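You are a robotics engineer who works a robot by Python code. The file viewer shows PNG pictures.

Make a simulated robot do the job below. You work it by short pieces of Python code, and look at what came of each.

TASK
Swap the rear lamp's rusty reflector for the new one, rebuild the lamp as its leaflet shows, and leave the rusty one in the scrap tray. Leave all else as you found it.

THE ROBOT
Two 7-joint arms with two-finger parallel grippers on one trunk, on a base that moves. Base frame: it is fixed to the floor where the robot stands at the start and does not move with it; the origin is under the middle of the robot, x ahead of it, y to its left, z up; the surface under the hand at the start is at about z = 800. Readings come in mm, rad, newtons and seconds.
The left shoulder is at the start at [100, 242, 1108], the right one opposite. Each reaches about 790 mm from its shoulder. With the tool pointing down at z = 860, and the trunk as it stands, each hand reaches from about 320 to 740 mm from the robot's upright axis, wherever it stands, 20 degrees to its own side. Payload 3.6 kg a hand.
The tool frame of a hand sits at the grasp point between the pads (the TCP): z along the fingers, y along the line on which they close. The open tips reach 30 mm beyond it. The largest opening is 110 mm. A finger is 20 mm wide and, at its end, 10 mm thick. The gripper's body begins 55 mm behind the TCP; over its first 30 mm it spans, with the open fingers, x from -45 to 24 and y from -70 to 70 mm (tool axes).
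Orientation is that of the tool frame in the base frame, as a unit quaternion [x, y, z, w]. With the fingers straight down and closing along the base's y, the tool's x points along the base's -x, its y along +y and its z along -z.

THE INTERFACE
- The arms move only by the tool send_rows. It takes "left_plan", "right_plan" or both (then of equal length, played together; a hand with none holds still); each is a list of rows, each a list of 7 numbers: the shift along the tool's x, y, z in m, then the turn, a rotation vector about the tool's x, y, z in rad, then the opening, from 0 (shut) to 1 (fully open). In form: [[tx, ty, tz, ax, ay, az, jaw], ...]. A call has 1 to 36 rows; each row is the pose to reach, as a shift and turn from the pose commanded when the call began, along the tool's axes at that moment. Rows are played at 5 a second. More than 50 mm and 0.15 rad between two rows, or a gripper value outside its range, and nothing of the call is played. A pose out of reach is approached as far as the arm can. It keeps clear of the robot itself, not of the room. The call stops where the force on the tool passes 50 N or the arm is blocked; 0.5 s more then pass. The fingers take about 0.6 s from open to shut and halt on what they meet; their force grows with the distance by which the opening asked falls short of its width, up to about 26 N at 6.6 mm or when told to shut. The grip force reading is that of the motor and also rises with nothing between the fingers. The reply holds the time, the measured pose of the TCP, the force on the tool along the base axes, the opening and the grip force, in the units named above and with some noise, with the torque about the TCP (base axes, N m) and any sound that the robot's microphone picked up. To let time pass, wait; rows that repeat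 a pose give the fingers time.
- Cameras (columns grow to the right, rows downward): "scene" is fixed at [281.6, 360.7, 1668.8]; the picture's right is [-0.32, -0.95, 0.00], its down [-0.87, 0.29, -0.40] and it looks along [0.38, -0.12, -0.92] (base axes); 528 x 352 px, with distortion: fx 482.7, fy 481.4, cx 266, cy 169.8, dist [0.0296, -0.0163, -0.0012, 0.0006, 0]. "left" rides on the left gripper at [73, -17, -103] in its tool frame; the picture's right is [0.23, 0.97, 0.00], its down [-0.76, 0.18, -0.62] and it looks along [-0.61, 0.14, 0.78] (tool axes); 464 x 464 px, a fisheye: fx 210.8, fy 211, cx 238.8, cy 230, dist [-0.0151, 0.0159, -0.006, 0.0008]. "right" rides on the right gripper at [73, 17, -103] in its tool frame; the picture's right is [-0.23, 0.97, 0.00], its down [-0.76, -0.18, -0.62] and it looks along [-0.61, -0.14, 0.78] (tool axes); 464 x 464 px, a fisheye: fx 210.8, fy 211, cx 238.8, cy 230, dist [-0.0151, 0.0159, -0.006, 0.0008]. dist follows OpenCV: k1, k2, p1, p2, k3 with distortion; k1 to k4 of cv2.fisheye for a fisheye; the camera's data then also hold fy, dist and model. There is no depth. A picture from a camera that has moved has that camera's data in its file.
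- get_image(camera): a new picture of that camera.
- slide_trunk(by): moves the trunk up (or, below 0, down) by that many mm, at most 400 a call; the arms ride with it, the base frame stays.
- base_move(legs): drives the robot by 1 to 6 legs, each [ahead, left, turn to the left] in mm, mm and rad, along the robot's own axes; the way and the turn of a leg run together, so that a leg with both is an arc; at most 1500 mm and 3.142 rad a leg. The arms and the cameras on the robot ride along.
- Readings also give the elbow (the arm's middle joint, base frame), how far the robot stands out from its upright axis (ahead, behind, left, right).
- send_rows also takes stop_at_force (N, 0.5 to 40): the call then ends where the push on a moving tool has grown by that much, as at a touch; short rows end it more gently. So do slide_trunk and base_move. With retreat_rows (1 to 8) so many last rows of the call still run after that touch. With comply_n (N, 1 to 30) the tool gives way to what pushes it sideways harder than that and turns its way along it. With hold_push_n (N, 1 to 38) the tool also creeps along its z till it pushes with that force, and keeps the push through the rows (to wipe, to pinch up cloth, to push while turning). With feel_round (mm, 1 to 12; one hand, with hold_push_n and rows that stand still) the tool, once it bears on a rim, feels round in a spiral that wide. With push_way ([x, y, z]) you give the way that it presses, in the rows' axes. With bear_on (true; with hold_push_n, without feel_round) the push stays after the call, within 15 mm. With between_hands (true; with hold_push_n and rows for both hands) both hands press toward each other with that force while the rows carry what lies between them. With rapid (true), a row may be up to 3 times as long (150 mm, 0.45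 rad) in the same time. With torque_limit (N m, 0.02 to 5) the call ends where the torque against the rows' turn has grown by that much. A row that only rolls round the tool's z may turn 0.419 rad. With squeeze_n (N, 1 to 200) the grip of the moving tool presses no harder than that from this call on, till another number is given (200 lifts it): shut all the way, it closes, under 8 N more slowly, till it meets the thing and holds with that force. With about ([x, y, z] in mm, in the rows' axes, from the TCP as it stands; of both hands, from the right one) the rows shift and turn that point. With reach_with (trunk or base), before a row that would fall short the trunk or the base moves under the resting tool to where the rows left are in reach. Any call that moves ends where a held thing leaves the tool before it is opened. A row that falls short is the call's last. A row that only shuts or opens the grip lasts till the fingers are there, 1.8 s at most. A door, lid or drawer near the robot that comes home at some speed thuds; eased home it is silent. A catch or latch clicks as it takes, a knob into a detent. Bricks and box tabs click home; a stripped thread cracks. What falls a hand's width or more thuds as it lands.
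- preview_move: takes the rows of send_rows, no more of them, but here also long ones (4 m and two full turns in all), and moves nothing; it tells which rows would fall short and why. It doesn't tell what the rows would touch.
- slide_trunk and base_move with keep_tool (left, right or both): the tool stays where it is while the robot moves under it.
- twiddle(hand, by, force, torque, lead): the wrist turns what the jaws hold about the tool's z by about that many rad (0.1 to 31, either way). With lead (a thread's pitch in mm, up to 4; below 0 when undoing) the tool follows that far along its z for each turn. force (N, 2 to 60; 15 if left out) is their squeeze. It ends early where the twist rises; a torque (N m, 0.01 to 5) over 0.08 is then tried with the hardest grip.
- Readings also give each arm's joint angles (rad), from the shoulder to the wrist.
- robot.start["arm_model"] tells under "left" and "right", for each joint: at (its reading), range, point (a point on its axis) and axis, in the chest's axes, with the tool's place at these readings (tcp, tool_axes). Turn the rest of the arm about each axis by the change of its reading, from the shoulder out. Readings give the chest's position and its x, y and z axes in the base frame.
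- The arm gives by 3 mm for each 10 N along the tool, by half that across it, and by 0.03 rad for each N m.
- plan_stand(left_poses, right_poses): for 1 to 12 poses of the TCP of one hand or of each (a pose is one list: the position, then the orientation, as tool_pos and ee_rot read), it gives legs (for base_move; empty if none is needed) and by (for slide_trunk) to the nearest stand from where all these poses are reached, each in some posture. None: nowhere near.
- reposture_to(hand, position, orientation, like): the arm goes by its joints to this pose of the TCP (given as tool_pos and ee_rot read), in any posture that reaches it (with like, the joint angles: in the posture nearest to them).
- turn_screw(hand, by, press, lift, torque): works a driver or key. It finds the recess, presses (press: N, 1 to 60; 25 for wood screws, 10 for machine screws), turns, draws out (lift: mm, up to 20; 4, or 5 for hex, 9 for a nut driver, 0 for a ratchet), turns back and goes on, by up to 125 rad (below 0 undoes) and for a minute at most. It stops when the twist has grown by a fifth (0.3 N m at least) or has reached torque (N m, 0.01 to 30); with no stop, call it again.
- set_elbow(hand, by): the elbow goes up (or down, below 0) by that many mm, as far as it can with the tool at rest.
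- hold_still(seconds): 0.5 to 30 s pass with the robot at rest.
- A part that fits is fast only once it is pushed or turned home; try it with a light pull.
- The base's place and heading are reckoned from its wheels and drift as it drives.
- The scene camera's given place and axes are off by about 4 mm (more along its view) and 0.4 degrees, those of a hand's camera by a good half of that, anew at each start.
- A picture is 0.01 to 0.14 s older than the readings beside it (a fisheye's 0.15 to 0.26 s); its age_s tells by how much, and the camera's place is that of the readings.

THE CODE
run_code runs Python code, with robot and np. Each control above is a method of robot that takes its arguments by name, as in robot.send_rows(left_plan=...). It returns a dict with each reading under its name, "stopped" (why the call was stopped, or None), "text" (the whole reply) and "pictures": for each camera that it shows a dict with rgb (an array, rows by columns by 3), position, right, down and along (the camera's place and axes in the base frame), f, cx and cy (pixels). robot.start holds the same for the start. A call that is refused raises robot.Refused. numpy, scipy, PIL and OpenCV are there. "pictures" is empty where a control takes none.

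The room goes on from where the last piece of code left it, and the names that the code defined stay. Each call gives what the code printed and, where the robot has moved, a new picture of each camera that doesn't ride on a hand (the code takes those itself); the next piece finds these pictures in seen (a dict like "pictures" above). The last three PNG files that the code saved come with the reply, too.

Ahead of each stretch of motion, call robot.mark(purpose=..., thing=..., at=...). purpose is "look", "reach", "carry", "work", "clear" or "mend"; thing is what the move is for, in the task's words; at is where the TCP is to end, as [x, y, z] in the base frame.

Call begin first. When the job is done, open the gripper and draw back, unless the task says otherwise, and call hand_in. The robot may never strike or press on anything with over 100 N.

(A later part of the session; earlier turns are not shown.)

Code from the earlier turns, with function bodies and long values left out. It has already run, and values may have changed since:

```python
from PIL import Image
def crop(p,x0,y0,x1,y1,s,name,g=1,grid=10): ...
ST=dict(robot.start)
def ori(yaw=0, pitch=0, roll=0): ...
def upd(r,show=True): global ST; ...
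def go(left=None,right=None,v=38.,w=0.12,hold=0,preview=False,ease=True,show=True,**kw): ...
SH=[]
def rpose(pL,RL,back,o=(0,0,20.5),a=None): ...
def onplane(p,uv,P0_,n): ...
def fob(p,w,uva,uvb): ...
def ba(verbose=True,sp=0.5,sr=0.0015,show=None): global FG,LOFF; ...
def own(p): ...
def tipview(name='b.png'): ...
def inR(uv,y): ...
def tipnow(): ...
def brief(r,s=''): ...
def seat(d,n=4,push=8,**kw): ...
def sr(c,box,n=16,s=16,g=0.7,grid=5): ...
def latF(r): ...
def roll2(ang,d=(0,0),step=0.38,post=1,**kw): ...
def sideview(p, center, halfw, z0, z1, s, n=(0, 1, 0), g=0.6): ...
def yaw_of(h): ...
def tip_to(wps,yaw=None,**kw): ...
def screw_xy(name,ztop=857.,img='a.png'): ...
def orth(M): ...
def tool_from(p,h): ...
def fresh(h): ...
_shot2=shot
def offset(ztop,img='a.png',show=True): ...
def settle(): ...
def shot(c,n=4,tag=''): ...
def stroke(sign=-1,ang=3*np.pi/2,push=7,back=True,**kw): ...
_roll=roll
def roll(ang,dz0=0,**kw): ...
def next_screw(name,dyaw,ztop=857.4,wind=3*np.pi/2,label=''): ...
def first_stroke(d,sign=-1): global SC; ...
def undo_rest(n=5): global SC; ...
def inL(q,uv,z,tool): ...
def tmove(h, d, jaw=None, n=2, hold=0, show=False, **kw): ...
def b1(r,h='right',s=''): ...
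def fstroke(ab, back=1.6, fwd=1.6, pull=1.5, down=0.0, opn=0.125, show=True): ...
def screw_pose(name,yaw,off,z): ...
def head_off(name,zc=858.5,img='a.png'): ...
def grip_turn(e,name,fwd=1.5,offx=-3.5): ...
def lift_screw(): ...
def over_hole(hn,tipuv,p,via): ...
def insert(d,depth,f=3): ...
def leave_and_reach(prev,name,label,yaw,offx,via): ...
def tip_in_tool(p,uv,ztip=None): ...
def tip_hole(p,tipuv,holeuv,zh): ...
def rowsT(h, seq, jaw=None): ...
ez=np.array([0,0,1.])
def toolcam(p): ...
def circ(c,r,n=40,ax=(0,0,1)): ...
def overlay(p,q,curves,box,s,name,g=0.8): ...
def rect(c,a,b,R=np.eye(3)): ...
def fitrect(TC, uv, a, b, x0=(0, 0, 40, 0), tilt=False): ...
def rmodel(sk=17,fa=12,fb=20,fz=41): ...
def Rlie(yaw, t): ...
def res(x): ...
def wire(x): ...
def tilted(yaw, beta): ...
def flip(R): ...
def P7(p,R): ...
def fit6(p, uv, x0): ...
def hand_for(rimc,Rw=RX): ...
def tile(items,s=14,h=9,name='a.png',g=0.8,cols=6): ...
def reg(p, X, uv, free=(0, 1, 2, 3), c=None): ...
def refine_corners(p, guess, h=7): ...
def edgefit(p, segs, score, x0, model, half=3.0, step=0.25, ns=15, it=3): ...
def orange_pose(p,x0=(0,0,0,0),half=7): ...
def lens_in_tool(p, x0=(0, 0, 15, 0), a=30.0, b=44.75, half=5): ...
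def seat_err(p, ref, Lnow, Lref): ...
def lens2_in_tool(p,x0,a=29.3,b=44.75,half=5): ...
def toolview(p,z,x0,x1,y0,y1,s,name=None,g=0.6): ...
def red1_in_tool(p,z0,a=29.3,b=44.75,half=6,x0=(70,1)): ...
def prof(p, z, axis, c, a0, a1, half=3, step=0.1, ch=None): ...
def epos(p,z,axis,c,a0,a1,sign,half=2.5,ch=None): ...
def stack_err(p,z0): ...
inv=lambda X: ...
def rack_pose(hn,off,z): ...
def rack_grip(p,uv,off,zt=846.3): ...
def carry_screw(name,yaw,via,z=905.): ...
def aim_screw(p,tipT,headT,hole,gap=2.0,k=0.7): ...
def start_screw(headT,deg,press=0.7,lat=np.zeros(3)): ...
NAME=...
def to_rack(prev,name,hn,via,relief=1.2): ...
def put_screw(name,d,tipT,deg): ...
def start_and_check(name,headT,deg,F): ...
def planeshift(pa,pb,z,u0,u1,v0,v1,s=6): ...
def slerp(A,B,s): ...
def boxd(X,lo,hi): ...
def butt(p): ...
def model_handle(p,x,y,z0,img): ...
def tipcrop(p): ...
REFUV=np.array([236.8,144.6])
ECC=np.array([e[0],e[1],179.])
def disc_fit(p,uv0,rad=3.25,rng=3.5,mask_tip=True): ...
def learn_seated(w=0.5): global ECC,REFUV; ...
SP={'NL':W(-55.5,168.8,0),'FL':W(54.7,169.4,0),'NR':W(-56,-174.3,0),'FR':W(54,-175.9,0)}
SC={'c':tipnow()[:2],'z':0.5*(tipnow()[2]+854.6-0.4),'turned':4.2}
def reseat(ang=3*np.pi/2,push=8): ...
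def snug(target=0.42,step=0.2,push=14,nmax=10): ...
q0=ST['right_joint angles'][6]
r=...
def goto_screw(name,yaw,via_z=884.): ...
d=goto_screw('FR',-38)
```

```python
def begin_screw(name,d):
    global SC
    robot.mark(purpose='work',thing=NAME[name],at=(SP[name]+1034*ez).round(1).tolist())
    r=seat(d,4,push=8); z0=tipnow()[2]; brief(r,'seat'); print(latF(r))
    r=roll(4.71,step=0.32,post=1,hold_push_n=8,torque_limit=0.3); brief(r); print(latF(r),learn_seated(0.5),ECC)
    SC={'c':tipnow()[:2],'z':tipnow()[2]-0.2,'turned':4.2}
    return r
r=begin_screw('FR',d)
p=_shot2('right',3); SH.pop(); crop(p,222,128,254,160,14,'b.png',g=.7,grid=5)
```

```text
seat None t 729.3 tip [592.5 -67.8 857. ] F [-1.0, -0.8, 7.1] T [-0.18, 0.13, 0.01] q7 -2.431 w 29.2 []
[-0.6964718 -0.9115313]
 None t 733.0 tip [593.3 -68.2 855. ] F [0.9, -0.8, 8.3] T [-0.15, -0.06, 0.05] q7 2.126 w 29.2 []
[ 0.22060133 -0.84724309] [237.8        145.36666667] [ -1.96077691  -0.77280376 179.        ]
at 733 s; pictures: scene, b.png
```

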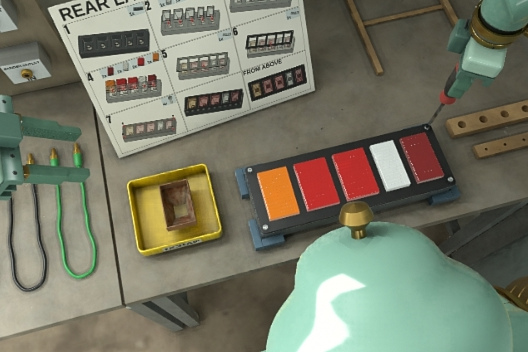

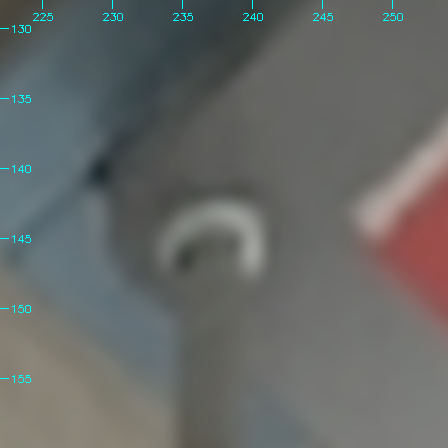

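```python
def drive_home(nfast=4,lim=0.44):
    for i in range(nfast):
        if not stroke(+1,push=8,torque_limit=0.3): print('stopped early',ST.get('stopped')); break
    for i in range(3):
        if not reseat(push=13): return False
        q0=ST['right_joint angles'][6]
        r=roll(4.71,step=0.3 if SC['turned']<21 else 0.2,post=1,hold_push_n=13,torque_limit=lim); brief(r); SC['turned']+=ST['right_joint angles'][6]-q0; print('turned',round(SC['turned'],1))
        if r['stopped']: return r
        learn_seated(); SC['z']=0.5*(tipnow()[2]+SC['z']-0.6); SC['c']=0.6*SC['c']+0.4*tipnow()[:2]
    return None
r=drive_home()
```

```text
hang [591.9 -66.9 861.9] vis [ 0.3 -0.7] read [ 1.6 -0.4] -> seat [593.9 -68.3 855. ] Fz 7.1 lat [-0.3 -0.6]
   end [592.4 -68.4 854.5] Tz 0.04 lat [-0.4 -0.9] uv [237.9 145.3] q7 2.093 turned 8.9 t 740.9 None
 hang [593.5 -68.8 861.9] vis [-0.5 -0.1] read [0.2 1.7] -> seat [593.8 -67.2 854.2] Fz 8.0 lat [-0.4 -0.8]
   end [593.  -67.8 854. ] Tz 0.02 lat [ 0.  -1.4] uv [237.8 145.4] q7 2.058 turned 13.6 t 748.5 None
 hang [592.2 -67.  862.3] vis [ 0.6 -0.4] read [0.7 0.2] -> seat [593.2 -68.5 854.2] Fz 8.0 lat [-0.1 -0.8]
   end [592.1 -67.9 853.2] Tz 0.04 lat [-0.4 -1.2] uv [238.2 145.5] q7 2.009 turned 18.3 t 756.5 None
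 hang [592.7 -67.  861.3] vis [-0.6 -1.1] read [ 0.2 -0.3] -> seat [592.9 -66.5 852.6] Fz 6.4 lat [-0.5  0.2]
   end [591.6 -67.6 853.3] Tz 0.15 lat [-0.5 -0.1] uv [237.9 145.5] q7 1.997 turned 23.0 t 764.6 None
 hang [592.1 -68.4 860.1] vis [0.4 1. ] read [0.9 1. ] -> seat [592.9 -67.5 852.7] Fz 12.0 lat [-0.5 -0.7]
 stopped in row 5 (right hand): the torque grew by the amount asked; the commanded pose is now the measured one t 770.7 tip [591.3 -67.5 853. ] F [-0.2, 0.2, -1.5] T [0.09, 0.08, 0.0] q7 -1.834 w 30.9 ['stopped in row 5 (right hand): the torque grew by the amount asked; the commanded pose is now the measured one']
turned 23.7
at 771 s; pictures: scene, a.png
```

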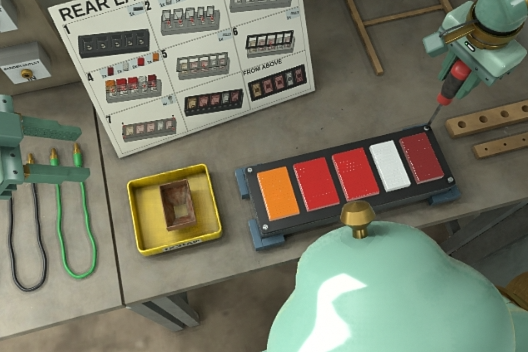

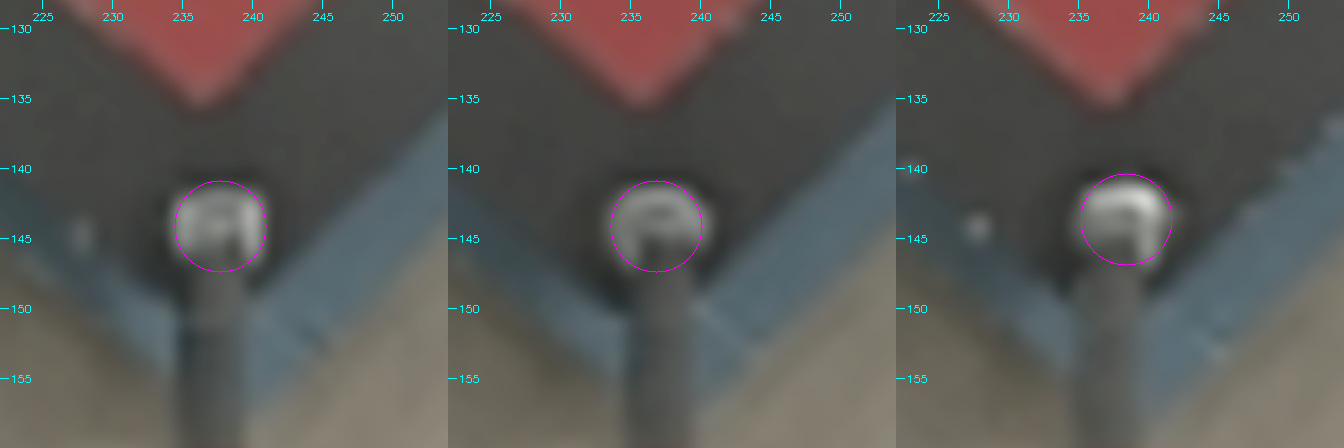

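```python
print(r['text'][-420:])
pr=shot('right'); print(ST['right_gripper_width'],ST['right_ft_torque'],ST['right_mean force'])
Image.fromarray(np.hstack([crop(p,200,125,275,275,6,None,g=0.7,grid=10) for p in ([p for p in SH if p['cam']=='right'][-3],pr)])).save('a.png')
```

```text
low a turn about the tool's z of: [5.236, -1.222]
trunk travel left (down, up): [-225.0, 538.0]
robot x, y, heading: [125.3, 278.2, 0.001]
stands out: [529.0, 301.0, 570.0, 582.0]
chest position: [207.7, 276.6, 1111.0]
chest axes: [[0.9746, -0.0024, -0.2239], [0.0025, 1.0, 0.0001], [0.2239, -0.0006, 0.9746]]
stopped in row 5 (right hand): the torque grew by the amount asked; the commanded pose is now the measured one
30.9 [0.12, 0.09, 0.02] [-0.62, 0.47, 0.58]
at 771 s; pictures: scene, a.png
```

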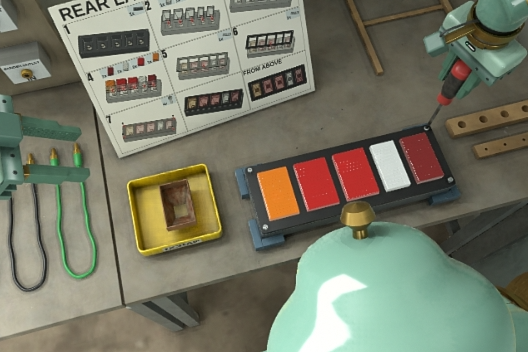

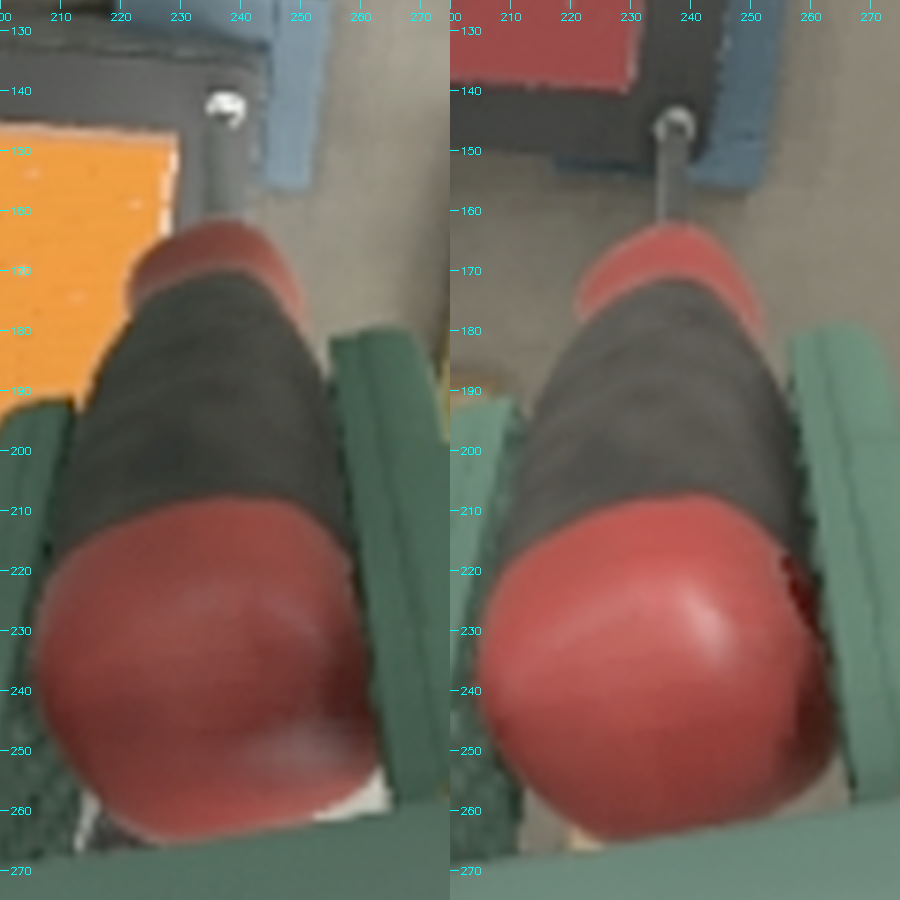

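```python
q0=ST['right_joint angles'][6]
r=seat([0,0],3,push=13)
for i in range(4):
    r=upd(robot.send_rows(right_plan=[[0,0,0,0,0,0.035,0]]*3,about=ECC.tolist(),hold_push_n=13),False)
    print(i,round(r['right_joint angles'][6]-q0,3),'T',r['right_ft_torque'],'F',r['right_contact_force'],'z',tipnow()[2].round(1),'w',r['right_gripper_width'],r['stopped'],[l for l in r['text'].split('\n') if 'heard' in l])
    if abs(r['right_ft_torque'][2])>0.43 or 'heard' in r['text']: break
```

```text
0 0.04 T [0.02, 0.08, 0.03] F [0.2, -0.1, 12.5] z 852.4 w 30.9 None []
1 0.075 T [0.01, 0.15, 0.05] F [-0.5, 0.9, 12.3] z 851.9 w 30.9 None []
2 0.11 T [-0.01, 0.12, 0.07] F [-1.1, 0.2, 11.7] z 851.9 w 30.9 None []
3 0.122 T [-0.09, 0.17, 0.64] F [-1.6, 0.4, 11.5] z 851.7 w 30.9 None []
at 775 s; pictures: scene
```

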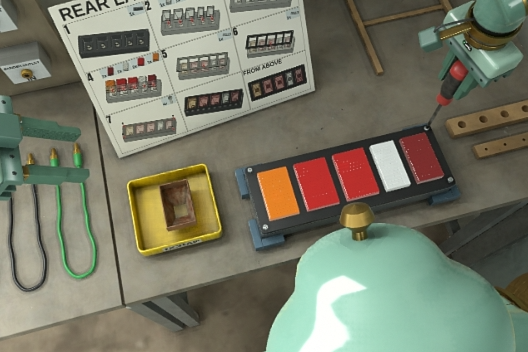

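```python
d=goto_screw('NR',-42)
if np.linalg.norm(d)<3.5:
    r=begin_screw('NR',d)
    p=_shot2('right',3); SH.pop(); crop(p,222,128,254,160,14,'b.png',g=.7,grid=5); print(r['right_elbow'])
```

```text
yaw -81 -> -42 by 39
 None t 778.3 tip [481.4 -61.6 863.3] F [0.4, -0.6, -0.4] T [-0.02, -0.01, 0.0] q7 -2.314 w 30.9 []
[298.1, -268.4, 1148.8]
  uv [238.8 143.9] offset [1.1 0.8] tip [481.5 -61.8 862.4]
seat None t 779.9 tip [482.1 -60.  855.9] F [0.5, 0.1, 7.3] T [-0.02, 0.06, 0.01] q7 -2.29 w 30.9 []
[-0.39455431 -0.07403665]
 None t 783.6 tip [483.  -61.  856.4] F [-0.5, 0.3, 5.7] T [0.01, 0.1, 0.01] q7 2.33 w 30.9 []
[-0.6036304  -0.02272501] [238.41666667 145.11666667] [ -1.99288001   0.39210765 179.        ]
[301.9, -268.4, 1125.8]
at 784 s; pictures: scene, a.png, b.png
```

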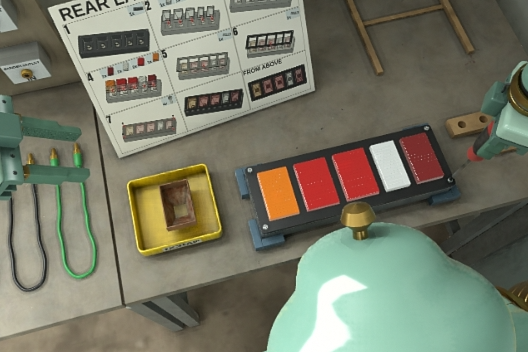

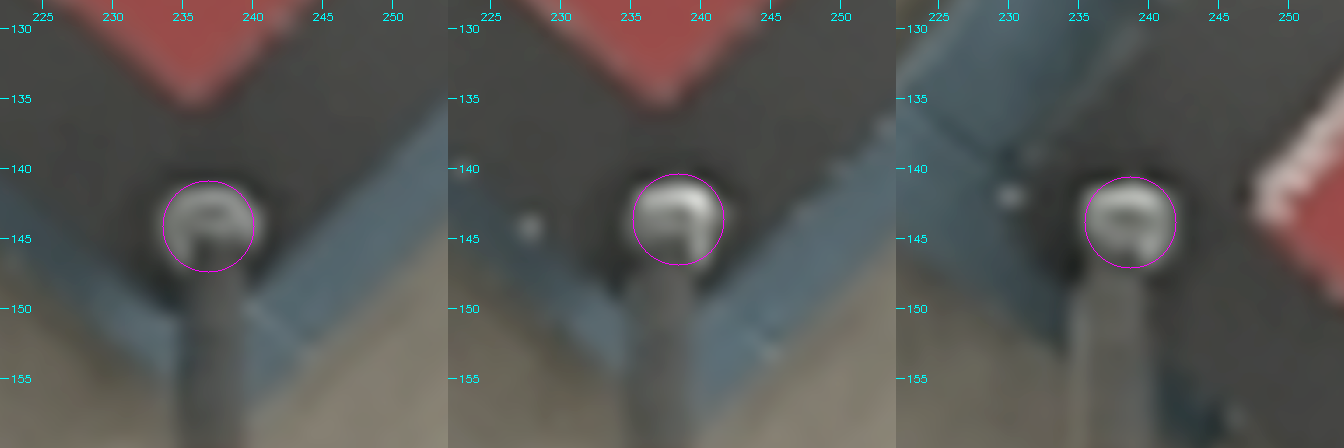

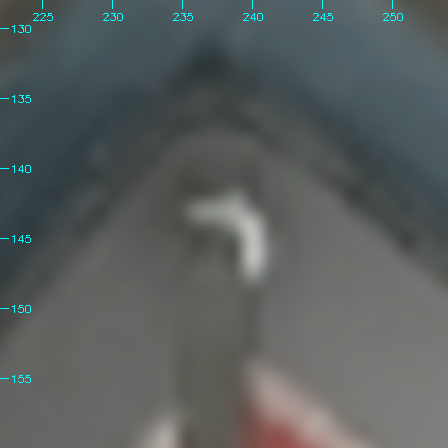

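```python
def drive_to_seat(nfast=3,lim=0.16):
    for i in range(nfast):
        if not stroke(+1,push=8,torque_limit=0.2): print('stopped early'); return True
    for i in range(3):
        if not reseat(push=11): return False
        q0=ST['right_joint angles'][6]
        r=roll(4.71,step=0.24,post=1,hold_push_n=11,torque_limit=lim); brief(r); SC['turned']+=ST['right_joint angles'][6]-q0; print('turned',round(SC['turned'],1))
        if r['stopped'] or r['right_ft_torque'][2]>0.12: return True
        learn_seated(); SC['z']=0.5*(tipnow()[2]+SC['z']-0.6); SC['c']=0.6*SC['c']+0.4*tipnow()[:2]
    return False
SC['z']=855.6
ok=drive_to_seat(); print(ok)
```

```text
hang [481.9 -60.9 862.8] vis [-0.1  0.2] read [0.9 1. ] -> seat [483.  -60.2 855.4] Fz 8.8 lat [-0.1 -0.7]
   end [483.5 -59.  853.6] Tz 0.01 lat [ 0.3 -0.4] uv [238.1 145. ] q7 2.3 turned 8.9 t 791.6 None
 hang [482.4 -59.5 861.6] vis [ 0.3 -0.1] read [ 0.4 -0.6] -> seat [483.9 -60.4 853.8] Fz 8.4 lat [ 0.3 -0.7]
   end [483.5 -59.6 852.7] Tz 0.01 lat [-0.  -0.1] uv [239.2 144.6] q7 2.243 turned 13.6 t 799.3 None
 hang [480.9 -61.  861.1] vis [0.6 0.4] read [2.  0.8] -> seat [482.5 -60.7 854.7] Fz 11.2 lat [ 0.2 -0.9]
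   end [484.5 -60.2 852.6] Tz -0.02 lat [ 0.7 -0.2] uv [239.  145.2] q7 2.206 turned 18.3 t 807.2 None
 hang [482.4 -58.4 860.7] vis [-0.9 -1.2] read [ 0.8 -1.3] -> seat [484.7 -59.8 852.5] Fz 9.3 lat [ 0.6 -0.5]
 None t 816.3 tip [483.3 -60.3 851.5] F [0.3, 0.3, 9.1] T [0.05, -0.06, -0.01] q7 2.208 w 30.4 []
turned 22.9
 hang [481.4 -61.4 858.5] vis [1.4 0.4] read [2.  1.7] -> seat [482.8 -60.6 852.7] Fz 13.6 lat [-0.6 -0.8]
 stopped in row 4 (right hand): the torque grew by the amount asked; the commanded pose is now the measured one t 822.2 tip [483.6 -59.  852.2] F [-0.2, -0.3, 1.3] T [-0.04, 0.01, -0.01] q7 -1.655 w 30.4 ['stopped in row 4 (right hand): the torque grew by the amount asked; the commanded pose is now the measured one']
turned 23.6
True
at 822 s; pictures: scene, a.png
```

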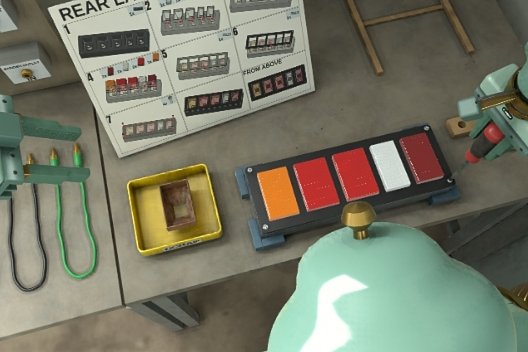

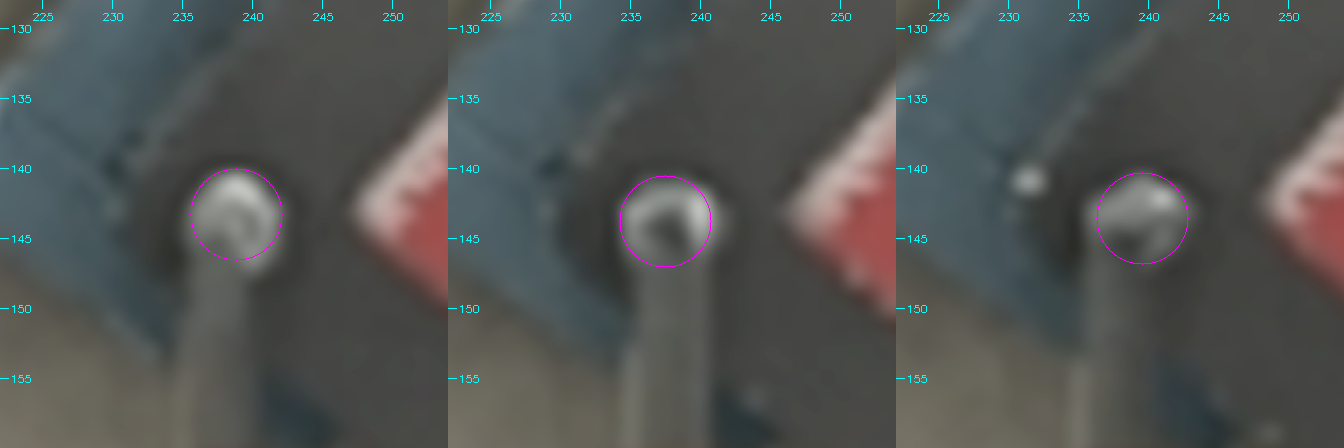

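```python
print(ECC,REFUV,tipnow(),ST['right_joint_angles'] if 'right_joint_angles' in ST else list(ST.keys()))
```

```text
[ -1.26508132   1.46096776 179.        ] [238.6        144.61666667] [483.6311073  -59.00795901 852.20509153] ['stopped', 'text', 'time_s', 'left_tool_pos', 'left_ee_rot', 'left_contact_force', 'left_ft_torque', 'left_gripper_width', 'left_gripper_force', 'left_joint angles', 'left_elbow', 'right_tool_pos', 'right_ee_rot', 'right_contact_force', 'right_ft_torque', 'right_gripper_width', 'right_gripper_force', 'right_joint angles', 'right_elbow', 'trunk travel left (down, up)', 'robot x, y, heading', 'stands out', 'chest position', 'chest axes', 'pictures', 'arm_model', "left joints allow a turn about the tool's z of", 'left_mean force', 'right_mean force', "right joints allow a turn about the tool's z of", 'turned', 'stopped in row 3 (right hand)', 'stopped in row 6 (right hand)', 'stopped in row 5 (right hand)', 'stopped in row 7 (right hand)', 'heard', 'stopped in row 8 (right hand)', 'stopped in row 9 (right hand)', 'stopped in row 11 (right hand)', 'stopped in row 21 (right hand)', 'stopped in row 4 (right hand)']
at 822 s; pictures: none, as the robot has not moved
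```

```python
robot.mark(purpose='work',thing=NAME['NR'],at=(SP['NR']+1031*ez).round(1).tolist())
def snug2(target=0.42,nmax=10,push=13):
    q0=ST['right_joint angles'][6]; T=0; prev=0
    for i in range(nmax):
        step=0.12 if (T<0.1 and i<1) else (0.07 if T<0.22 else 0.04)
        if i>=3 and T-prev<0.04: step=0.1
        prev=T
        r=upd(robot.send_rows(right_plan=[[0,0,0,0,0,step,0]]*3,about=ECC.tolist(),hold_push_n=push),False)
        T=r['right_ft_torque'][2]
        print(i,step,round(r['right_joint angles'][6]-q0,3),'T',r['right_ft_torque'],'F',r['right_contact_force'],'z',tipnow()[2].round(1),'w',r['right_gripper_width'],r['stopped'],[l for l in r['text'].split('\n') if 'heard' in l])
        if T>target or r['stopped'] or 'heard' in r['text'] or (prev>0.25 and T<prev-0.12): break
    return T
r=seat([0,0],3,push=13); brief(r)
snug2()
```

```text
None t 823.1 tip [483.9 -58.6 852.2] F [-0.9, 0.9, 12.3] T [-0.01, 0.06, -0.01] q7 -1.655 w 30.4 []
0 0.12 0.114 T [-0.11, 0.09, 0.18] F [-0.4, 0.2, 12.3] z 850.8 w 30.4 None []
1 0.07 0.177 T [-0.15, 0.1, 0.19] F [-0.4, -0.5, 11.7] z 850.8 w 30.4 None []
2 0.07 0.247 T [-0.07, 0.07, 0.19] F [-0.5, -1.0, 13.4] z 852.1 w 30.4 None []
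3 0.1 0.346 T [-0.15, 0.05, 0.15] F [-0.7, -1.0, 11.7] z 851.5 w 30.4 None []
4 0.1 0.437 T [-0.04, -0.03, 0.26] F [-0.4, 0.2, 12.8] z 850.4 w 30.4 None []
5 0.04 0.48 T [-0.12, 0.05, 0.23] F [-0.5, -0.7, 12.1] z 851.2 w 30.4 None []
6 0.1 0.576 T [-0.07, -0.03, 0.21] F [1.4, -0.8, 12.9] z 852.0 w 30.3 None []
7 0.1 0.667 T [-0.09, 0.04, 0.26] F [-0.4, -0.3, 12.0] z 851.3 w 30.3 None []
8 0.04 0.711 T [-0.1, 0.08, 0.31] F [-0.4, -0.9, 12.7] z 852.7 w 30.3 None []
9 0.04 0.76 T [-0.11, -0.04, 0.28] F [-0.3, 0.6, 11.4] z 853.5 w 30.3 None []
at 832 s; pictures: scene
```

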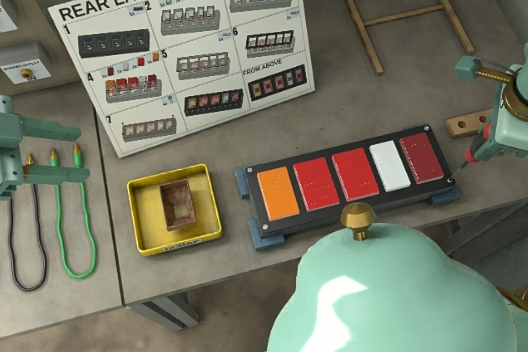

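```python
def snug3(target=0.47,nmax=8,push=14,step=0.16):
    q0=ST['right_joint angles'][6]; hist=[]
    for i in range(nmax):
        r=upd(robot.send_rows(right_plan=[[0,0,0,0,0,step/2,0]]+[[0,0,0,0,0,step,0]]*2,about=ECC.tolist(),hold_push_n=push),False)
        T=r['right_ft_torque'][2]; hist.append(T)
        print(i,round(r['right_joint angles'][6]-q0,3),'T',r['right_ft_torque'],'F',r['right_contact_force'],'z',tipnow()[2].round(1),'w',r['right_gripper_width'],r['stopped'],[l for l in r['text'].split('\n') if 'heard' in l])
        if T>target or r['stopped'] or 'heard' in r['text'] or (T<max(hist)-0.12): break
    return hist
snug3()
```

```text
0 0.148 T [-0.18, -0.1, 0.3] F [1.1, -1.3, 12.1] z 852.5 w 30.3 None []
1 0.298 T [-0.15, -0.03, 0.33] F [0.7, -0.6, 15.5] z 851.8 w 30.3 None []
2 0.455 T [-0.17, -0.09, 0.42] F [0.2, -1.6, 12.9] z 851.8 w 30.3 None []
3 0.614 T [-0.18, -0.07, 0.43] F [1.4, -0.4, 13.6] z 851.8 w 30.4 None []
4 0.754 T [-0.29, 0.08, 0.42] F [0.2, -2.1, 13.6] z 851.5 w 30.4 None []
5 0.916 T [-0.26, -0.07, 0.4] F [-0.5, -2.1, 12.6] z 851.6 w 30.4 None []
6 1.066 T [-0.28, 0.07, 0.51] F [0.8, -1.4, 14.1] z 851.8 w 30.4 None []
at 838 s; pictures: scene
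```

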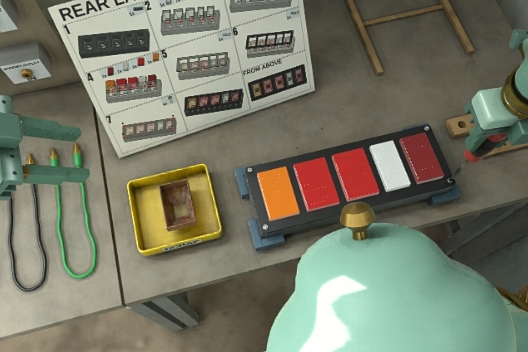

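```python
print(tipnow(),ST['right_joint angles'],ST['right_ft_torque'],ST['right_contact_force'],ST['time_s'],yaw_of('right'),SC)
p=shot('right',3)
Image.fromarray(p['rgb']).resize((928,928),Image.LANCZOS).save('a.png')
crop(p,208,115,268,175,12,'b.png',g=.7,grid=10)
```

```text
[484.41525942 -60.03050758 851.80174045] [1.642, 1.367, -0.956, 2.314, -2.264, 2.505, 0.171] [-0.28, 0.07, 0.51] [0.8, -1.4, 14.1] 838.5 170.24486782455185 {'c': array([483.39560729, -59.66698483]), 'z': np.float64(851.7233388207387), 'turned': 23.576166941154067}
at 839 s; pictures: scene, a.png, b.png
```

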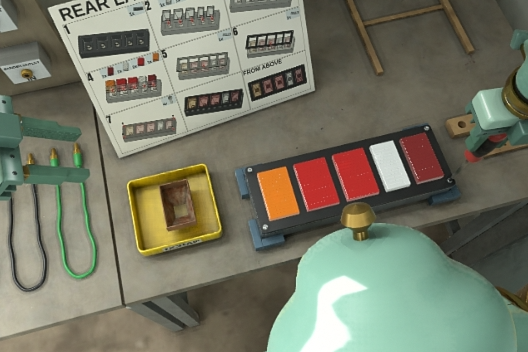

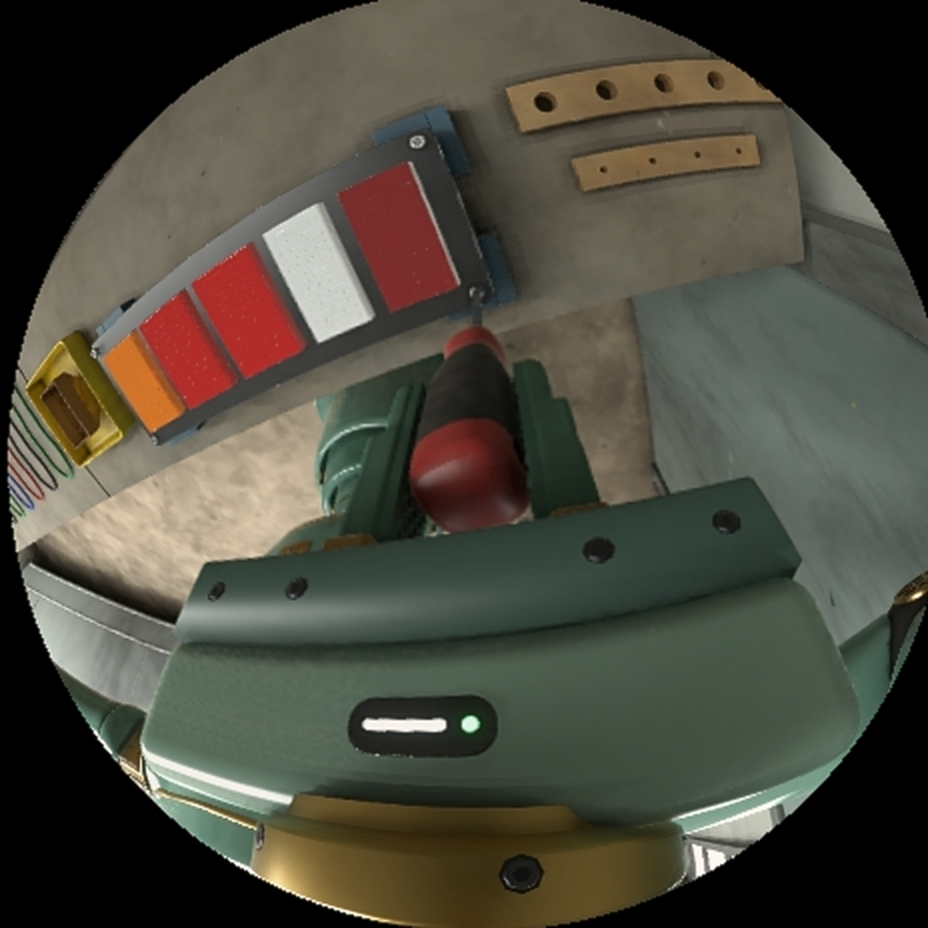

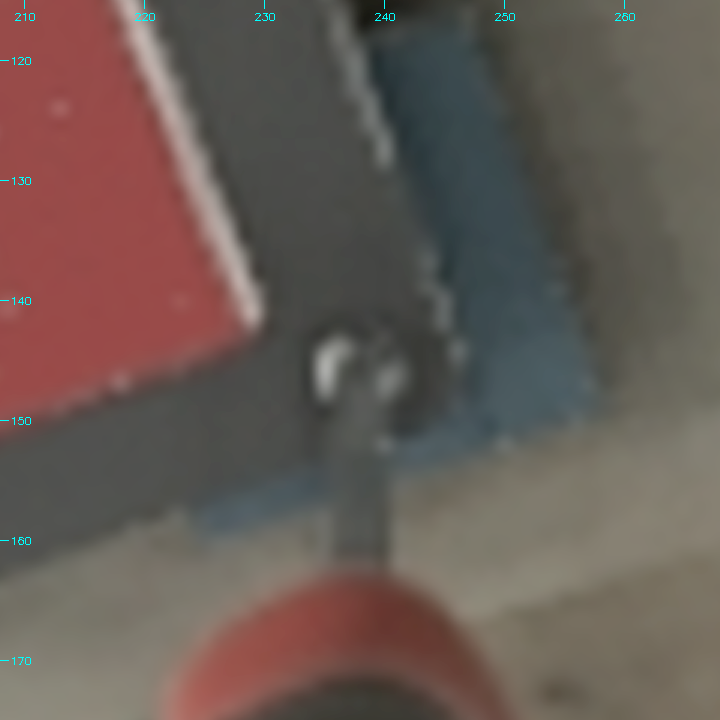

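```python
d=goto_screw('FL',2); print(ST['right_joint angles'])
```

```text
yaw 172 -> 2 by 190
Traceback (most recent call last):
  File "code218", line 1, in <module>
    d=goto_screw('FL',2); print(ST['right_joint angles'])
  File "code207", line 12, in goto_screw
    _roll(-np.radians(dy-can),dz0=-16,pre=0,post=0); y0=yaw_of('right'); dy=(yaw-y0)%360; T=tipnow()
    ~~~~~^^^^^^^^^^^^^^^^^^^^^^^^^^^^^^^^^^^^^^^^^^
  File "code37", line 6, in roll
    return upd(robot.send_rows(right_plan=rows,about=ECC.tolist(),**kw),show)
               ~~~~~~~~~~~~~~~^^^^^^^^^^^^^^^^^^^^^^^^^^^^^^^^^^^^^^^^^
Refused: row 1 steps farther than a row can; nothing moved
at 840 s; pictures: scene
```

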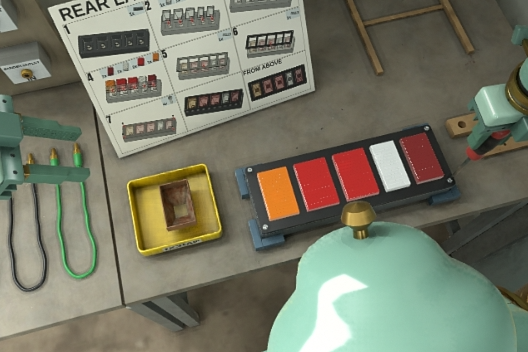

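```python
def over_screw(name,yaw,dy=None,via_z=884.,zend=862.5,ztop=857.7):
    T=tipnow(); y0=yaw_of('right')
    if dy is None: dy=(yaw-y0)%360
    A=np.r_[T[:2],via_z]; B=SP[name]+via_z*ez; n=max(2,int(abs(dy)//45)+1); wps=[]
    for s in np.linspace(0,1,n+1):
        Rm=ori(y0+dy*(0.05+0.90*s)); wps.append((A+(B-A)*s-Rm@ECC,Rm,0.0))
    Rm=ori(yaw); wps.append((SP[name]+zend*ez-Rm@ECC,Rm,0.0))
    r=go(right=wps,v=32,w=0.14,show=False); brief(r); print(r['right_elbow'],r['right_joint angles'])
    return offset(ztop)
print(tipnow(),yaw_of('right'))
robot.mark(purpose='reach',thing=NAME['FL'],at=(SP['FL']+1042*ez).round(1).tolist())
d=over_screw('FL',2)
```

```text
[484.11892742 -60.33010117 860.29524852] 171.6244775309327
 None t 845.5 tip [613.6 277.2 862.2] F [0.1, -1.1, -0.8] T [0.0, 0.0, 0.03] q7 -2.505 w 30.4 []
[525.3, 2.2, 1195.4] [2.087, 0.197, -1.527, 1.546, -1.986, 2.061, -2.505]
  uv [238.4 145.6] offset [ 3.3 -0.9] tip [612.6 277.2 861.5]
at 846 s; pictures: scene, a.png
```

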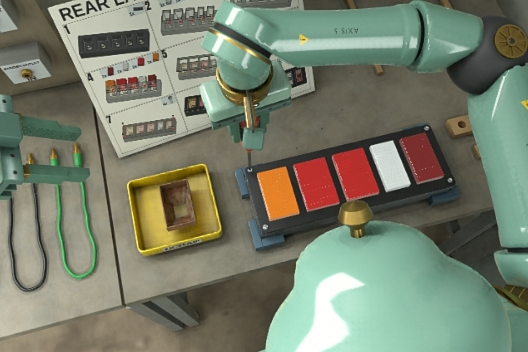

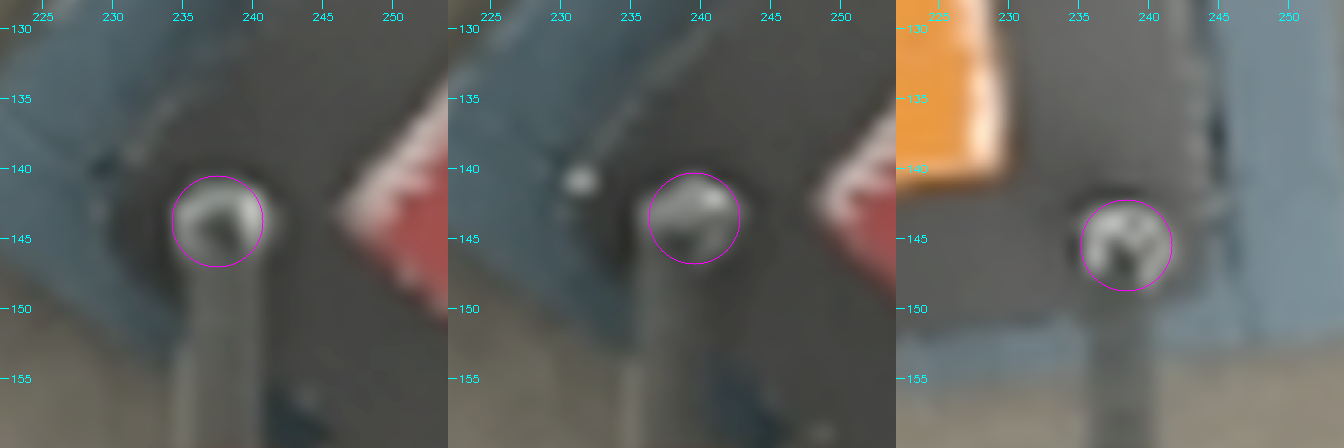

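```python
r=begin_screw('FL',np.array([2.9,-0.9])); print(SC)
```

```text
seat None t 846.9 tip [615.5 276.7 854.3] F [-1.0, -0.3, 6.2] T [-0.02, 0.13, 0.01] q7 -2.506 w 30.3 []
[-0.74353703 -0.16337387]
 None t 850.5 tip [615.5 276.1 854.5] F [-0.5, -1.1, 6.9] T [-0.13, 0.14, 0.02] q7 1.805 w 30.3 []
[-0.75236434 -0.80243346] [237.26666667 145.45      ] [ -1.72185488   0.80136356 179.        ]
{'c': array([614.50531198, 277.24000269]), 'z': np.float64(854.0835627384087), 'turned': 4.2}
at 850 s; pictures: scene
```

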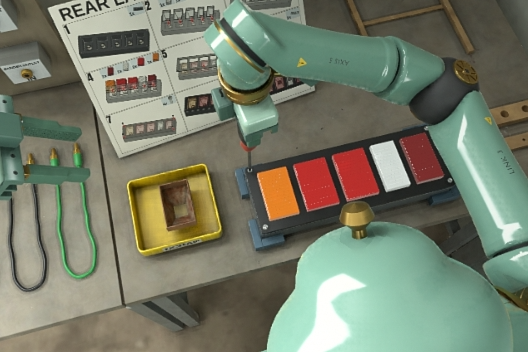

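```python
print(drive_to_seat()); print(SC)
```

```text
hang [617.6 276.4 862. ] vis [-0.8 -0.3] read [-3.1  0.9] -> seat [616.1 276.3 855.4] Fz 9.2 lat [-0.6 -0.3]
   end [615.8 276.8 853.8] Tz 0.0 lat [-0.7 -0.7] uv [237.4 145.4] q7 2.096 turned 8.9 t 858.1 None
 hang [616.6 275.2 860.8] vis [-0.8 -0.1] read [-1.2  2.2] -> seat [616.7 276.7 853.1] Fz 8.4 lat [ 0.1 -0.8]
   end [616. 278. 853.] Tz 0.01 lat [ 1.  -1.1] uv [237.1 145.7] q7 2.18 turned 13.6 t 865.9 None
 hang [615.4 276.9 859.6] vis [ 0.5 -1. ] read [0.3 1.2] -> seat [615.9 276.7 852.8] Fz 7.0 lat [-0.  -1.4]
   end [617.  276.9 853.2] Tz 0.01 lat [-0.3 -0.5] uv [237.9 145.8] q7 2.217 turned 18.3 t 874.0 None
 hang [617.  278.6 858.4] vis [-0.6 -1.7] read [-1.6 -1.1] -> seat [615.7 276.2 852.8] Fz 12.9 lat [ 0.1 -0.7]
 stopped in row 21 (right hand): the torque grew by the amount asked; the commanded pose is now the measured one t 883.8 tip [616.4 277.6 852.2] F [-0.2, 0.3, 0.4] T [0.01, 0.01, -0.01] q7 2.192 w 30.0 ['stopped in row 21 (right hand): the torque grew by the amount asked; the commanded pose is now the measured one']
turned 23.0
True
{'c': array([615.42313616, 277.57618558]), 'z': np.float64(852.8999396630743), 'turned': 22.96016694115407}
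at 884 s; pictures: scene, a.png
```

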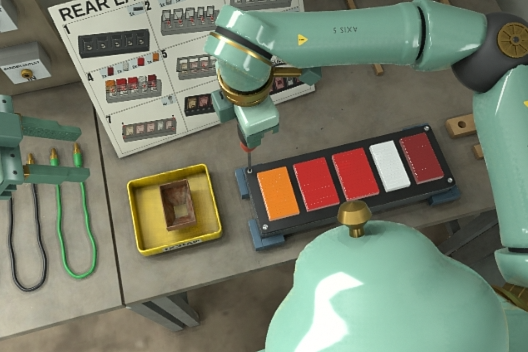

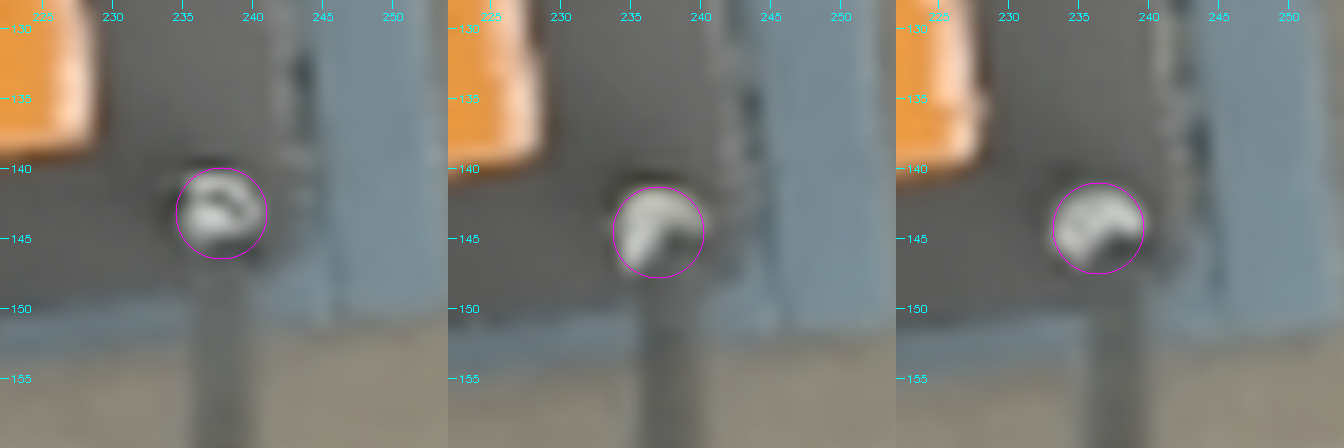

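```python
print(ST["right joints allow a turn about the tool's z of"], robot.start['arm_model']['right'].keys() if hasattr(robot.start['arm_model']['right'],'keys') else '')
r=seat([0,0],3,push=13); brief(r)
snug2(nmax=5)
```

```text
[0.873, -5.236] dict_keys(['at', 'range', 'point', 'axis', 'slides', 'tcp', 'tool_axes'])
 None t 884.5 tip [615.8 277.7 852.1] F [-0.4, -0.6, 12.3] T [-0.05, 0.06, 0.05] q7 2.194 w 30.0 []
0 0.12 0.122 T [-0.08, 0.03, 0.15] F [0.1, -0.8, 13.3] z 852.1 w 30.0 None []
1 0.07 0.183 T [-0.08, 0.05, 0.12] F [0.5, -0.3, 13.7] z 852.1 w 30.0 None []
2 0.07 0.262 T [0.02, 0.04, 0.19] F [-1.1, 0.3, 12.9] z 852.1 w 30.0 None []
3 0.07 0.328 T [-0.02, 0.05, 0.17] F [-0.4, -0.6, 11.0] z 852.1 w 30.0 None []
4 0.1 0.419 T [-0.13, 0.08, 0.25] F [-0.8, -1.6, 12.4] z 852.1 w 30.0 None []
at 889 s; pictures: scene
```

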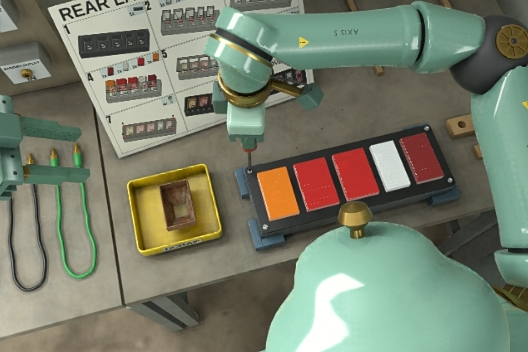

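```python
ok=reseat(np.pi,push=13)
if ok:
    q0=ST['right_joint angles'][6]
    r=roll(1.0,step=0.2,post=1,hold_push_n=14,torque_limit=0.42); brief(r); print(ST['right_joint angles'][6]-q0)
    if not r['stopped'] and r['right_ft_torque'][2]<0.48: snug3(target=0.5,nmax=7,step=0.2)
```

```text
hang [617.2 276.5 856.1] vis [-0.9  0.6] read [-1.7  1.1] -> seat [616.  276.  852.2] Fz 11.8 lat [-0.1 -0.9]
 None t 894.1 tip [615.2 276.5 853.3] F [0.7, -1.3, 12.7] T [-0.32, -0.14, 0.01] q7 0.504 w 29.1 []
0.986
0 0.208 T [-0.21, 0.04, 0.03] F [-0.8, -0.7, 14.1] z 853.6 w 29.1 None []
1 0.397 T [-0.13, -0.05, 0.0] F [0.5, -1.5, 11.2] z 851.7 w 29.1 None []
2 0.583 T [-0.11, 0.06, 0.22] F [0.0, 0.0, 11.6] z 851.7 w 29.1 None []
3 0.793 T [-0.19, -0.04, 0.24] F [0.1, -1.8, 14.2] z 852.0 w 29.1 None []
4 0.987 T [-0.18, -0.06, 0.22] F [0.0, -1.6, 11.1] z 851.9 w 29.1 None []
5 1.198 T [-0.13, -0.1, 0.3] F [0.6, -0.7, 13.8] z 852.5 w 29.1 None []
6 1.374 T [-0.21, -0.05, 0.37] F [0.0, -2.4, 14.3] z 851.5 w 29.1 None []
at 901 s; pictures: scene, a.png
```

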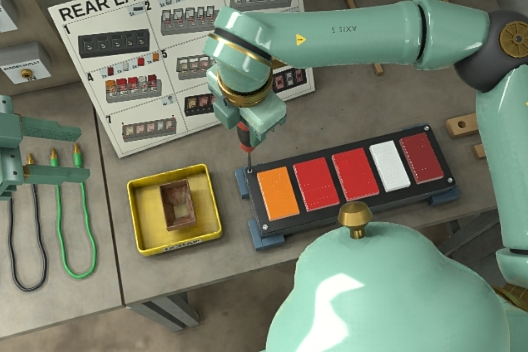

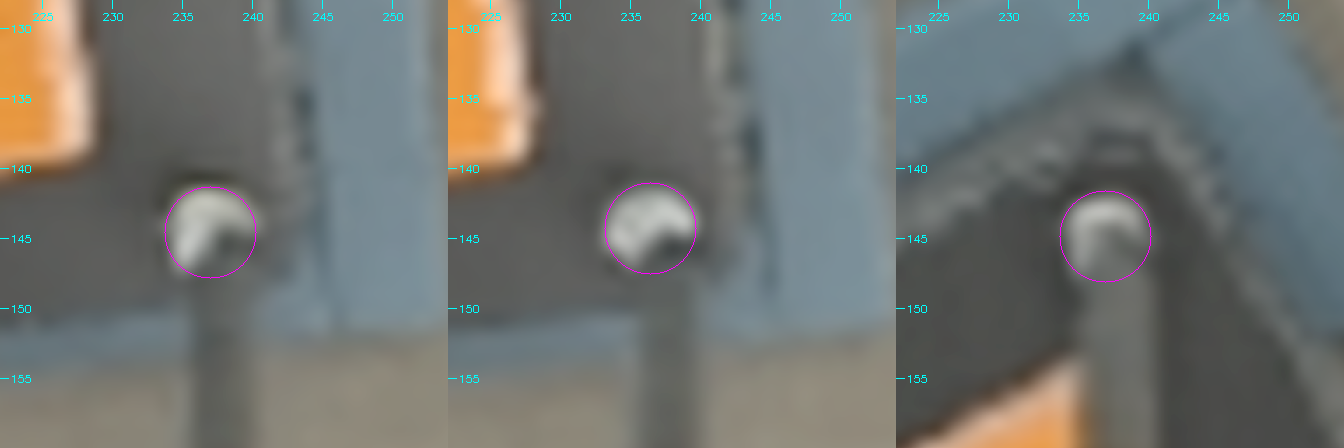

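```python
print(ST['right_joint angles'][6]); snug3(target=0.48,nmax=4,step=0.22)
```

```text
1.878
0 0.229 T [-0.16, -0.11, 0.46] F [1.3, -1.7, 14.7] z 852.8 w 29.1 None []
1 0.438 T [-0.2, -0.08, 0.46] F [0.4, -0.8, 12.3] z 852.8 w 29.1 None []
2 0.661 T [-0.29, -0.19, 0.65] F [0.8, -2.0, 12.6] z 852.3 w 29.1 None []
at 904 s; pictures: scene
```

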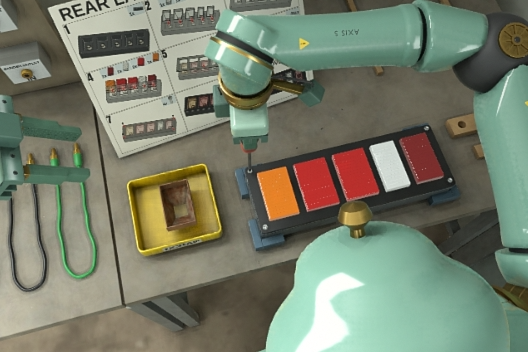

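```python
robot.mark(purpose='reach',thing=NAME['NL'],at=(SP['NL']+1040*ez).round(1).tolist())
rows=[[0,0,0,0,0,-0.06,0],[0,0,-0.016,0,0,-0.06,0]]+[[0,0,-0.016,0,0,-0.06-0.4*(i+1),0] for i in range(8)]
r=upd(robot.send_rows(right_plan=rows,about=ECC.tolist()),False); brief(r); print(yaw_of('right'))
d=over_screw('NL',10,via_z=874.,zend=860.,ztop=855.5)
```

```text
None t 906.3 tip [614.3 278.6 861.9] F [0.5, 1.2, -0.2] T [-0.01, 0.01, 0.01] q7 -0.695 w 29.1 []
-98.76013836428336
 None t 910.0 tip [504.7 281.9 859.4] F [0.9, 0.1, -1.5] T [-0.01, 0.02, 0.04] q7 -2.196 w 29.1 []
[503.3, -7.6, 1254.2] [2.314, 0.229, -1.644, 1.936, -1.62, 1.735, -2.196]
  uv [240.1 145.2] offset [1.7 3.1] tip [504.5 280.8 859.3]
at 910 s; pictures: scene, a.png
```

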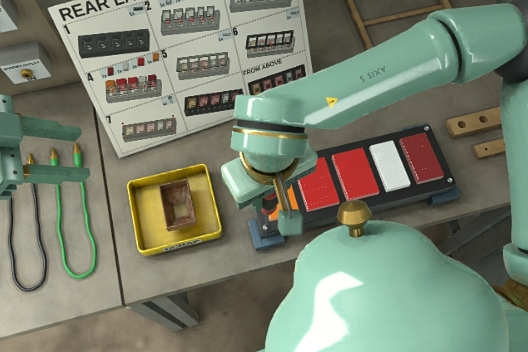

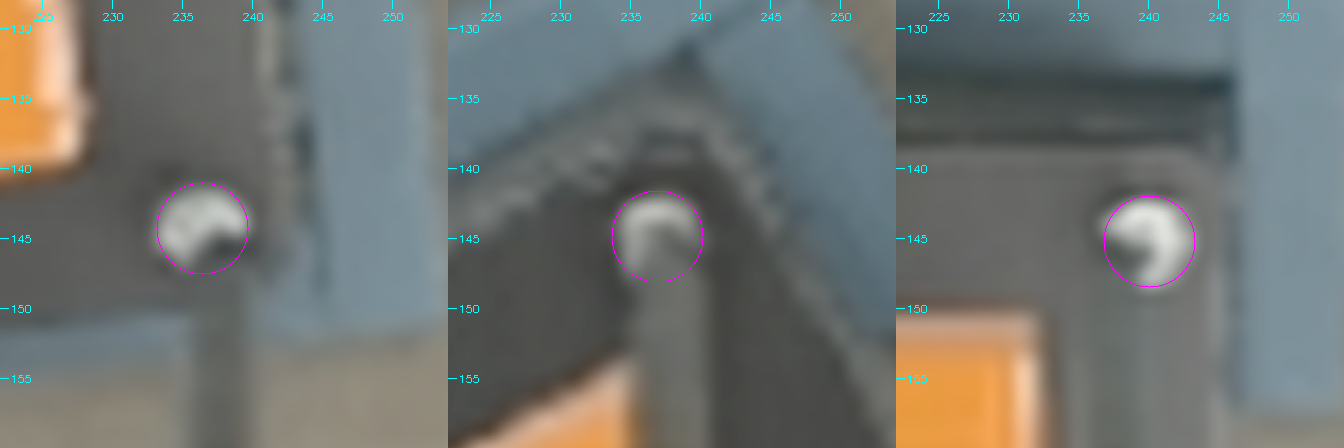

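```python
robot.mark(purpose='work',thing=NAME['NL'],at=(SP['NL']+1031*ez).round(1).tolist())
r=seat([1.6,2.8],4,push=12); brief(r,'seat'); print(latF(r))
q0=ST['right_joint angles'][6]
r=roll(1.8,step=0.12,post=1,hold_push_n=13,torque_limit=0.15); brief(r); print(ST['right_joint angles'][6]-q0)
```

```text
seat None t 911.6 tip [506.2 283.7 853.7] F [-0.7, -1.6, 11.0] T [-0.18, 0.09, 0.01] q7 -2.187 w 29.1 []
[-0.67144845 -1.01200174]
 stopped in row 7 (right hand): the torque grew by the amount asked; the commanded pose is now the measured one t 913.4 tip [506.9 284.3 852.4] F [0.5, 0.1, -0.8] T [-0.03, -0.06, -0.01] q7 -1.655 w 30.1 ['stopped in row 7 (right hand): the torque grew by the amount asked; the commanded pose is now the measured one']
0.5319999999999998
at 913 s; pictures: scene
```

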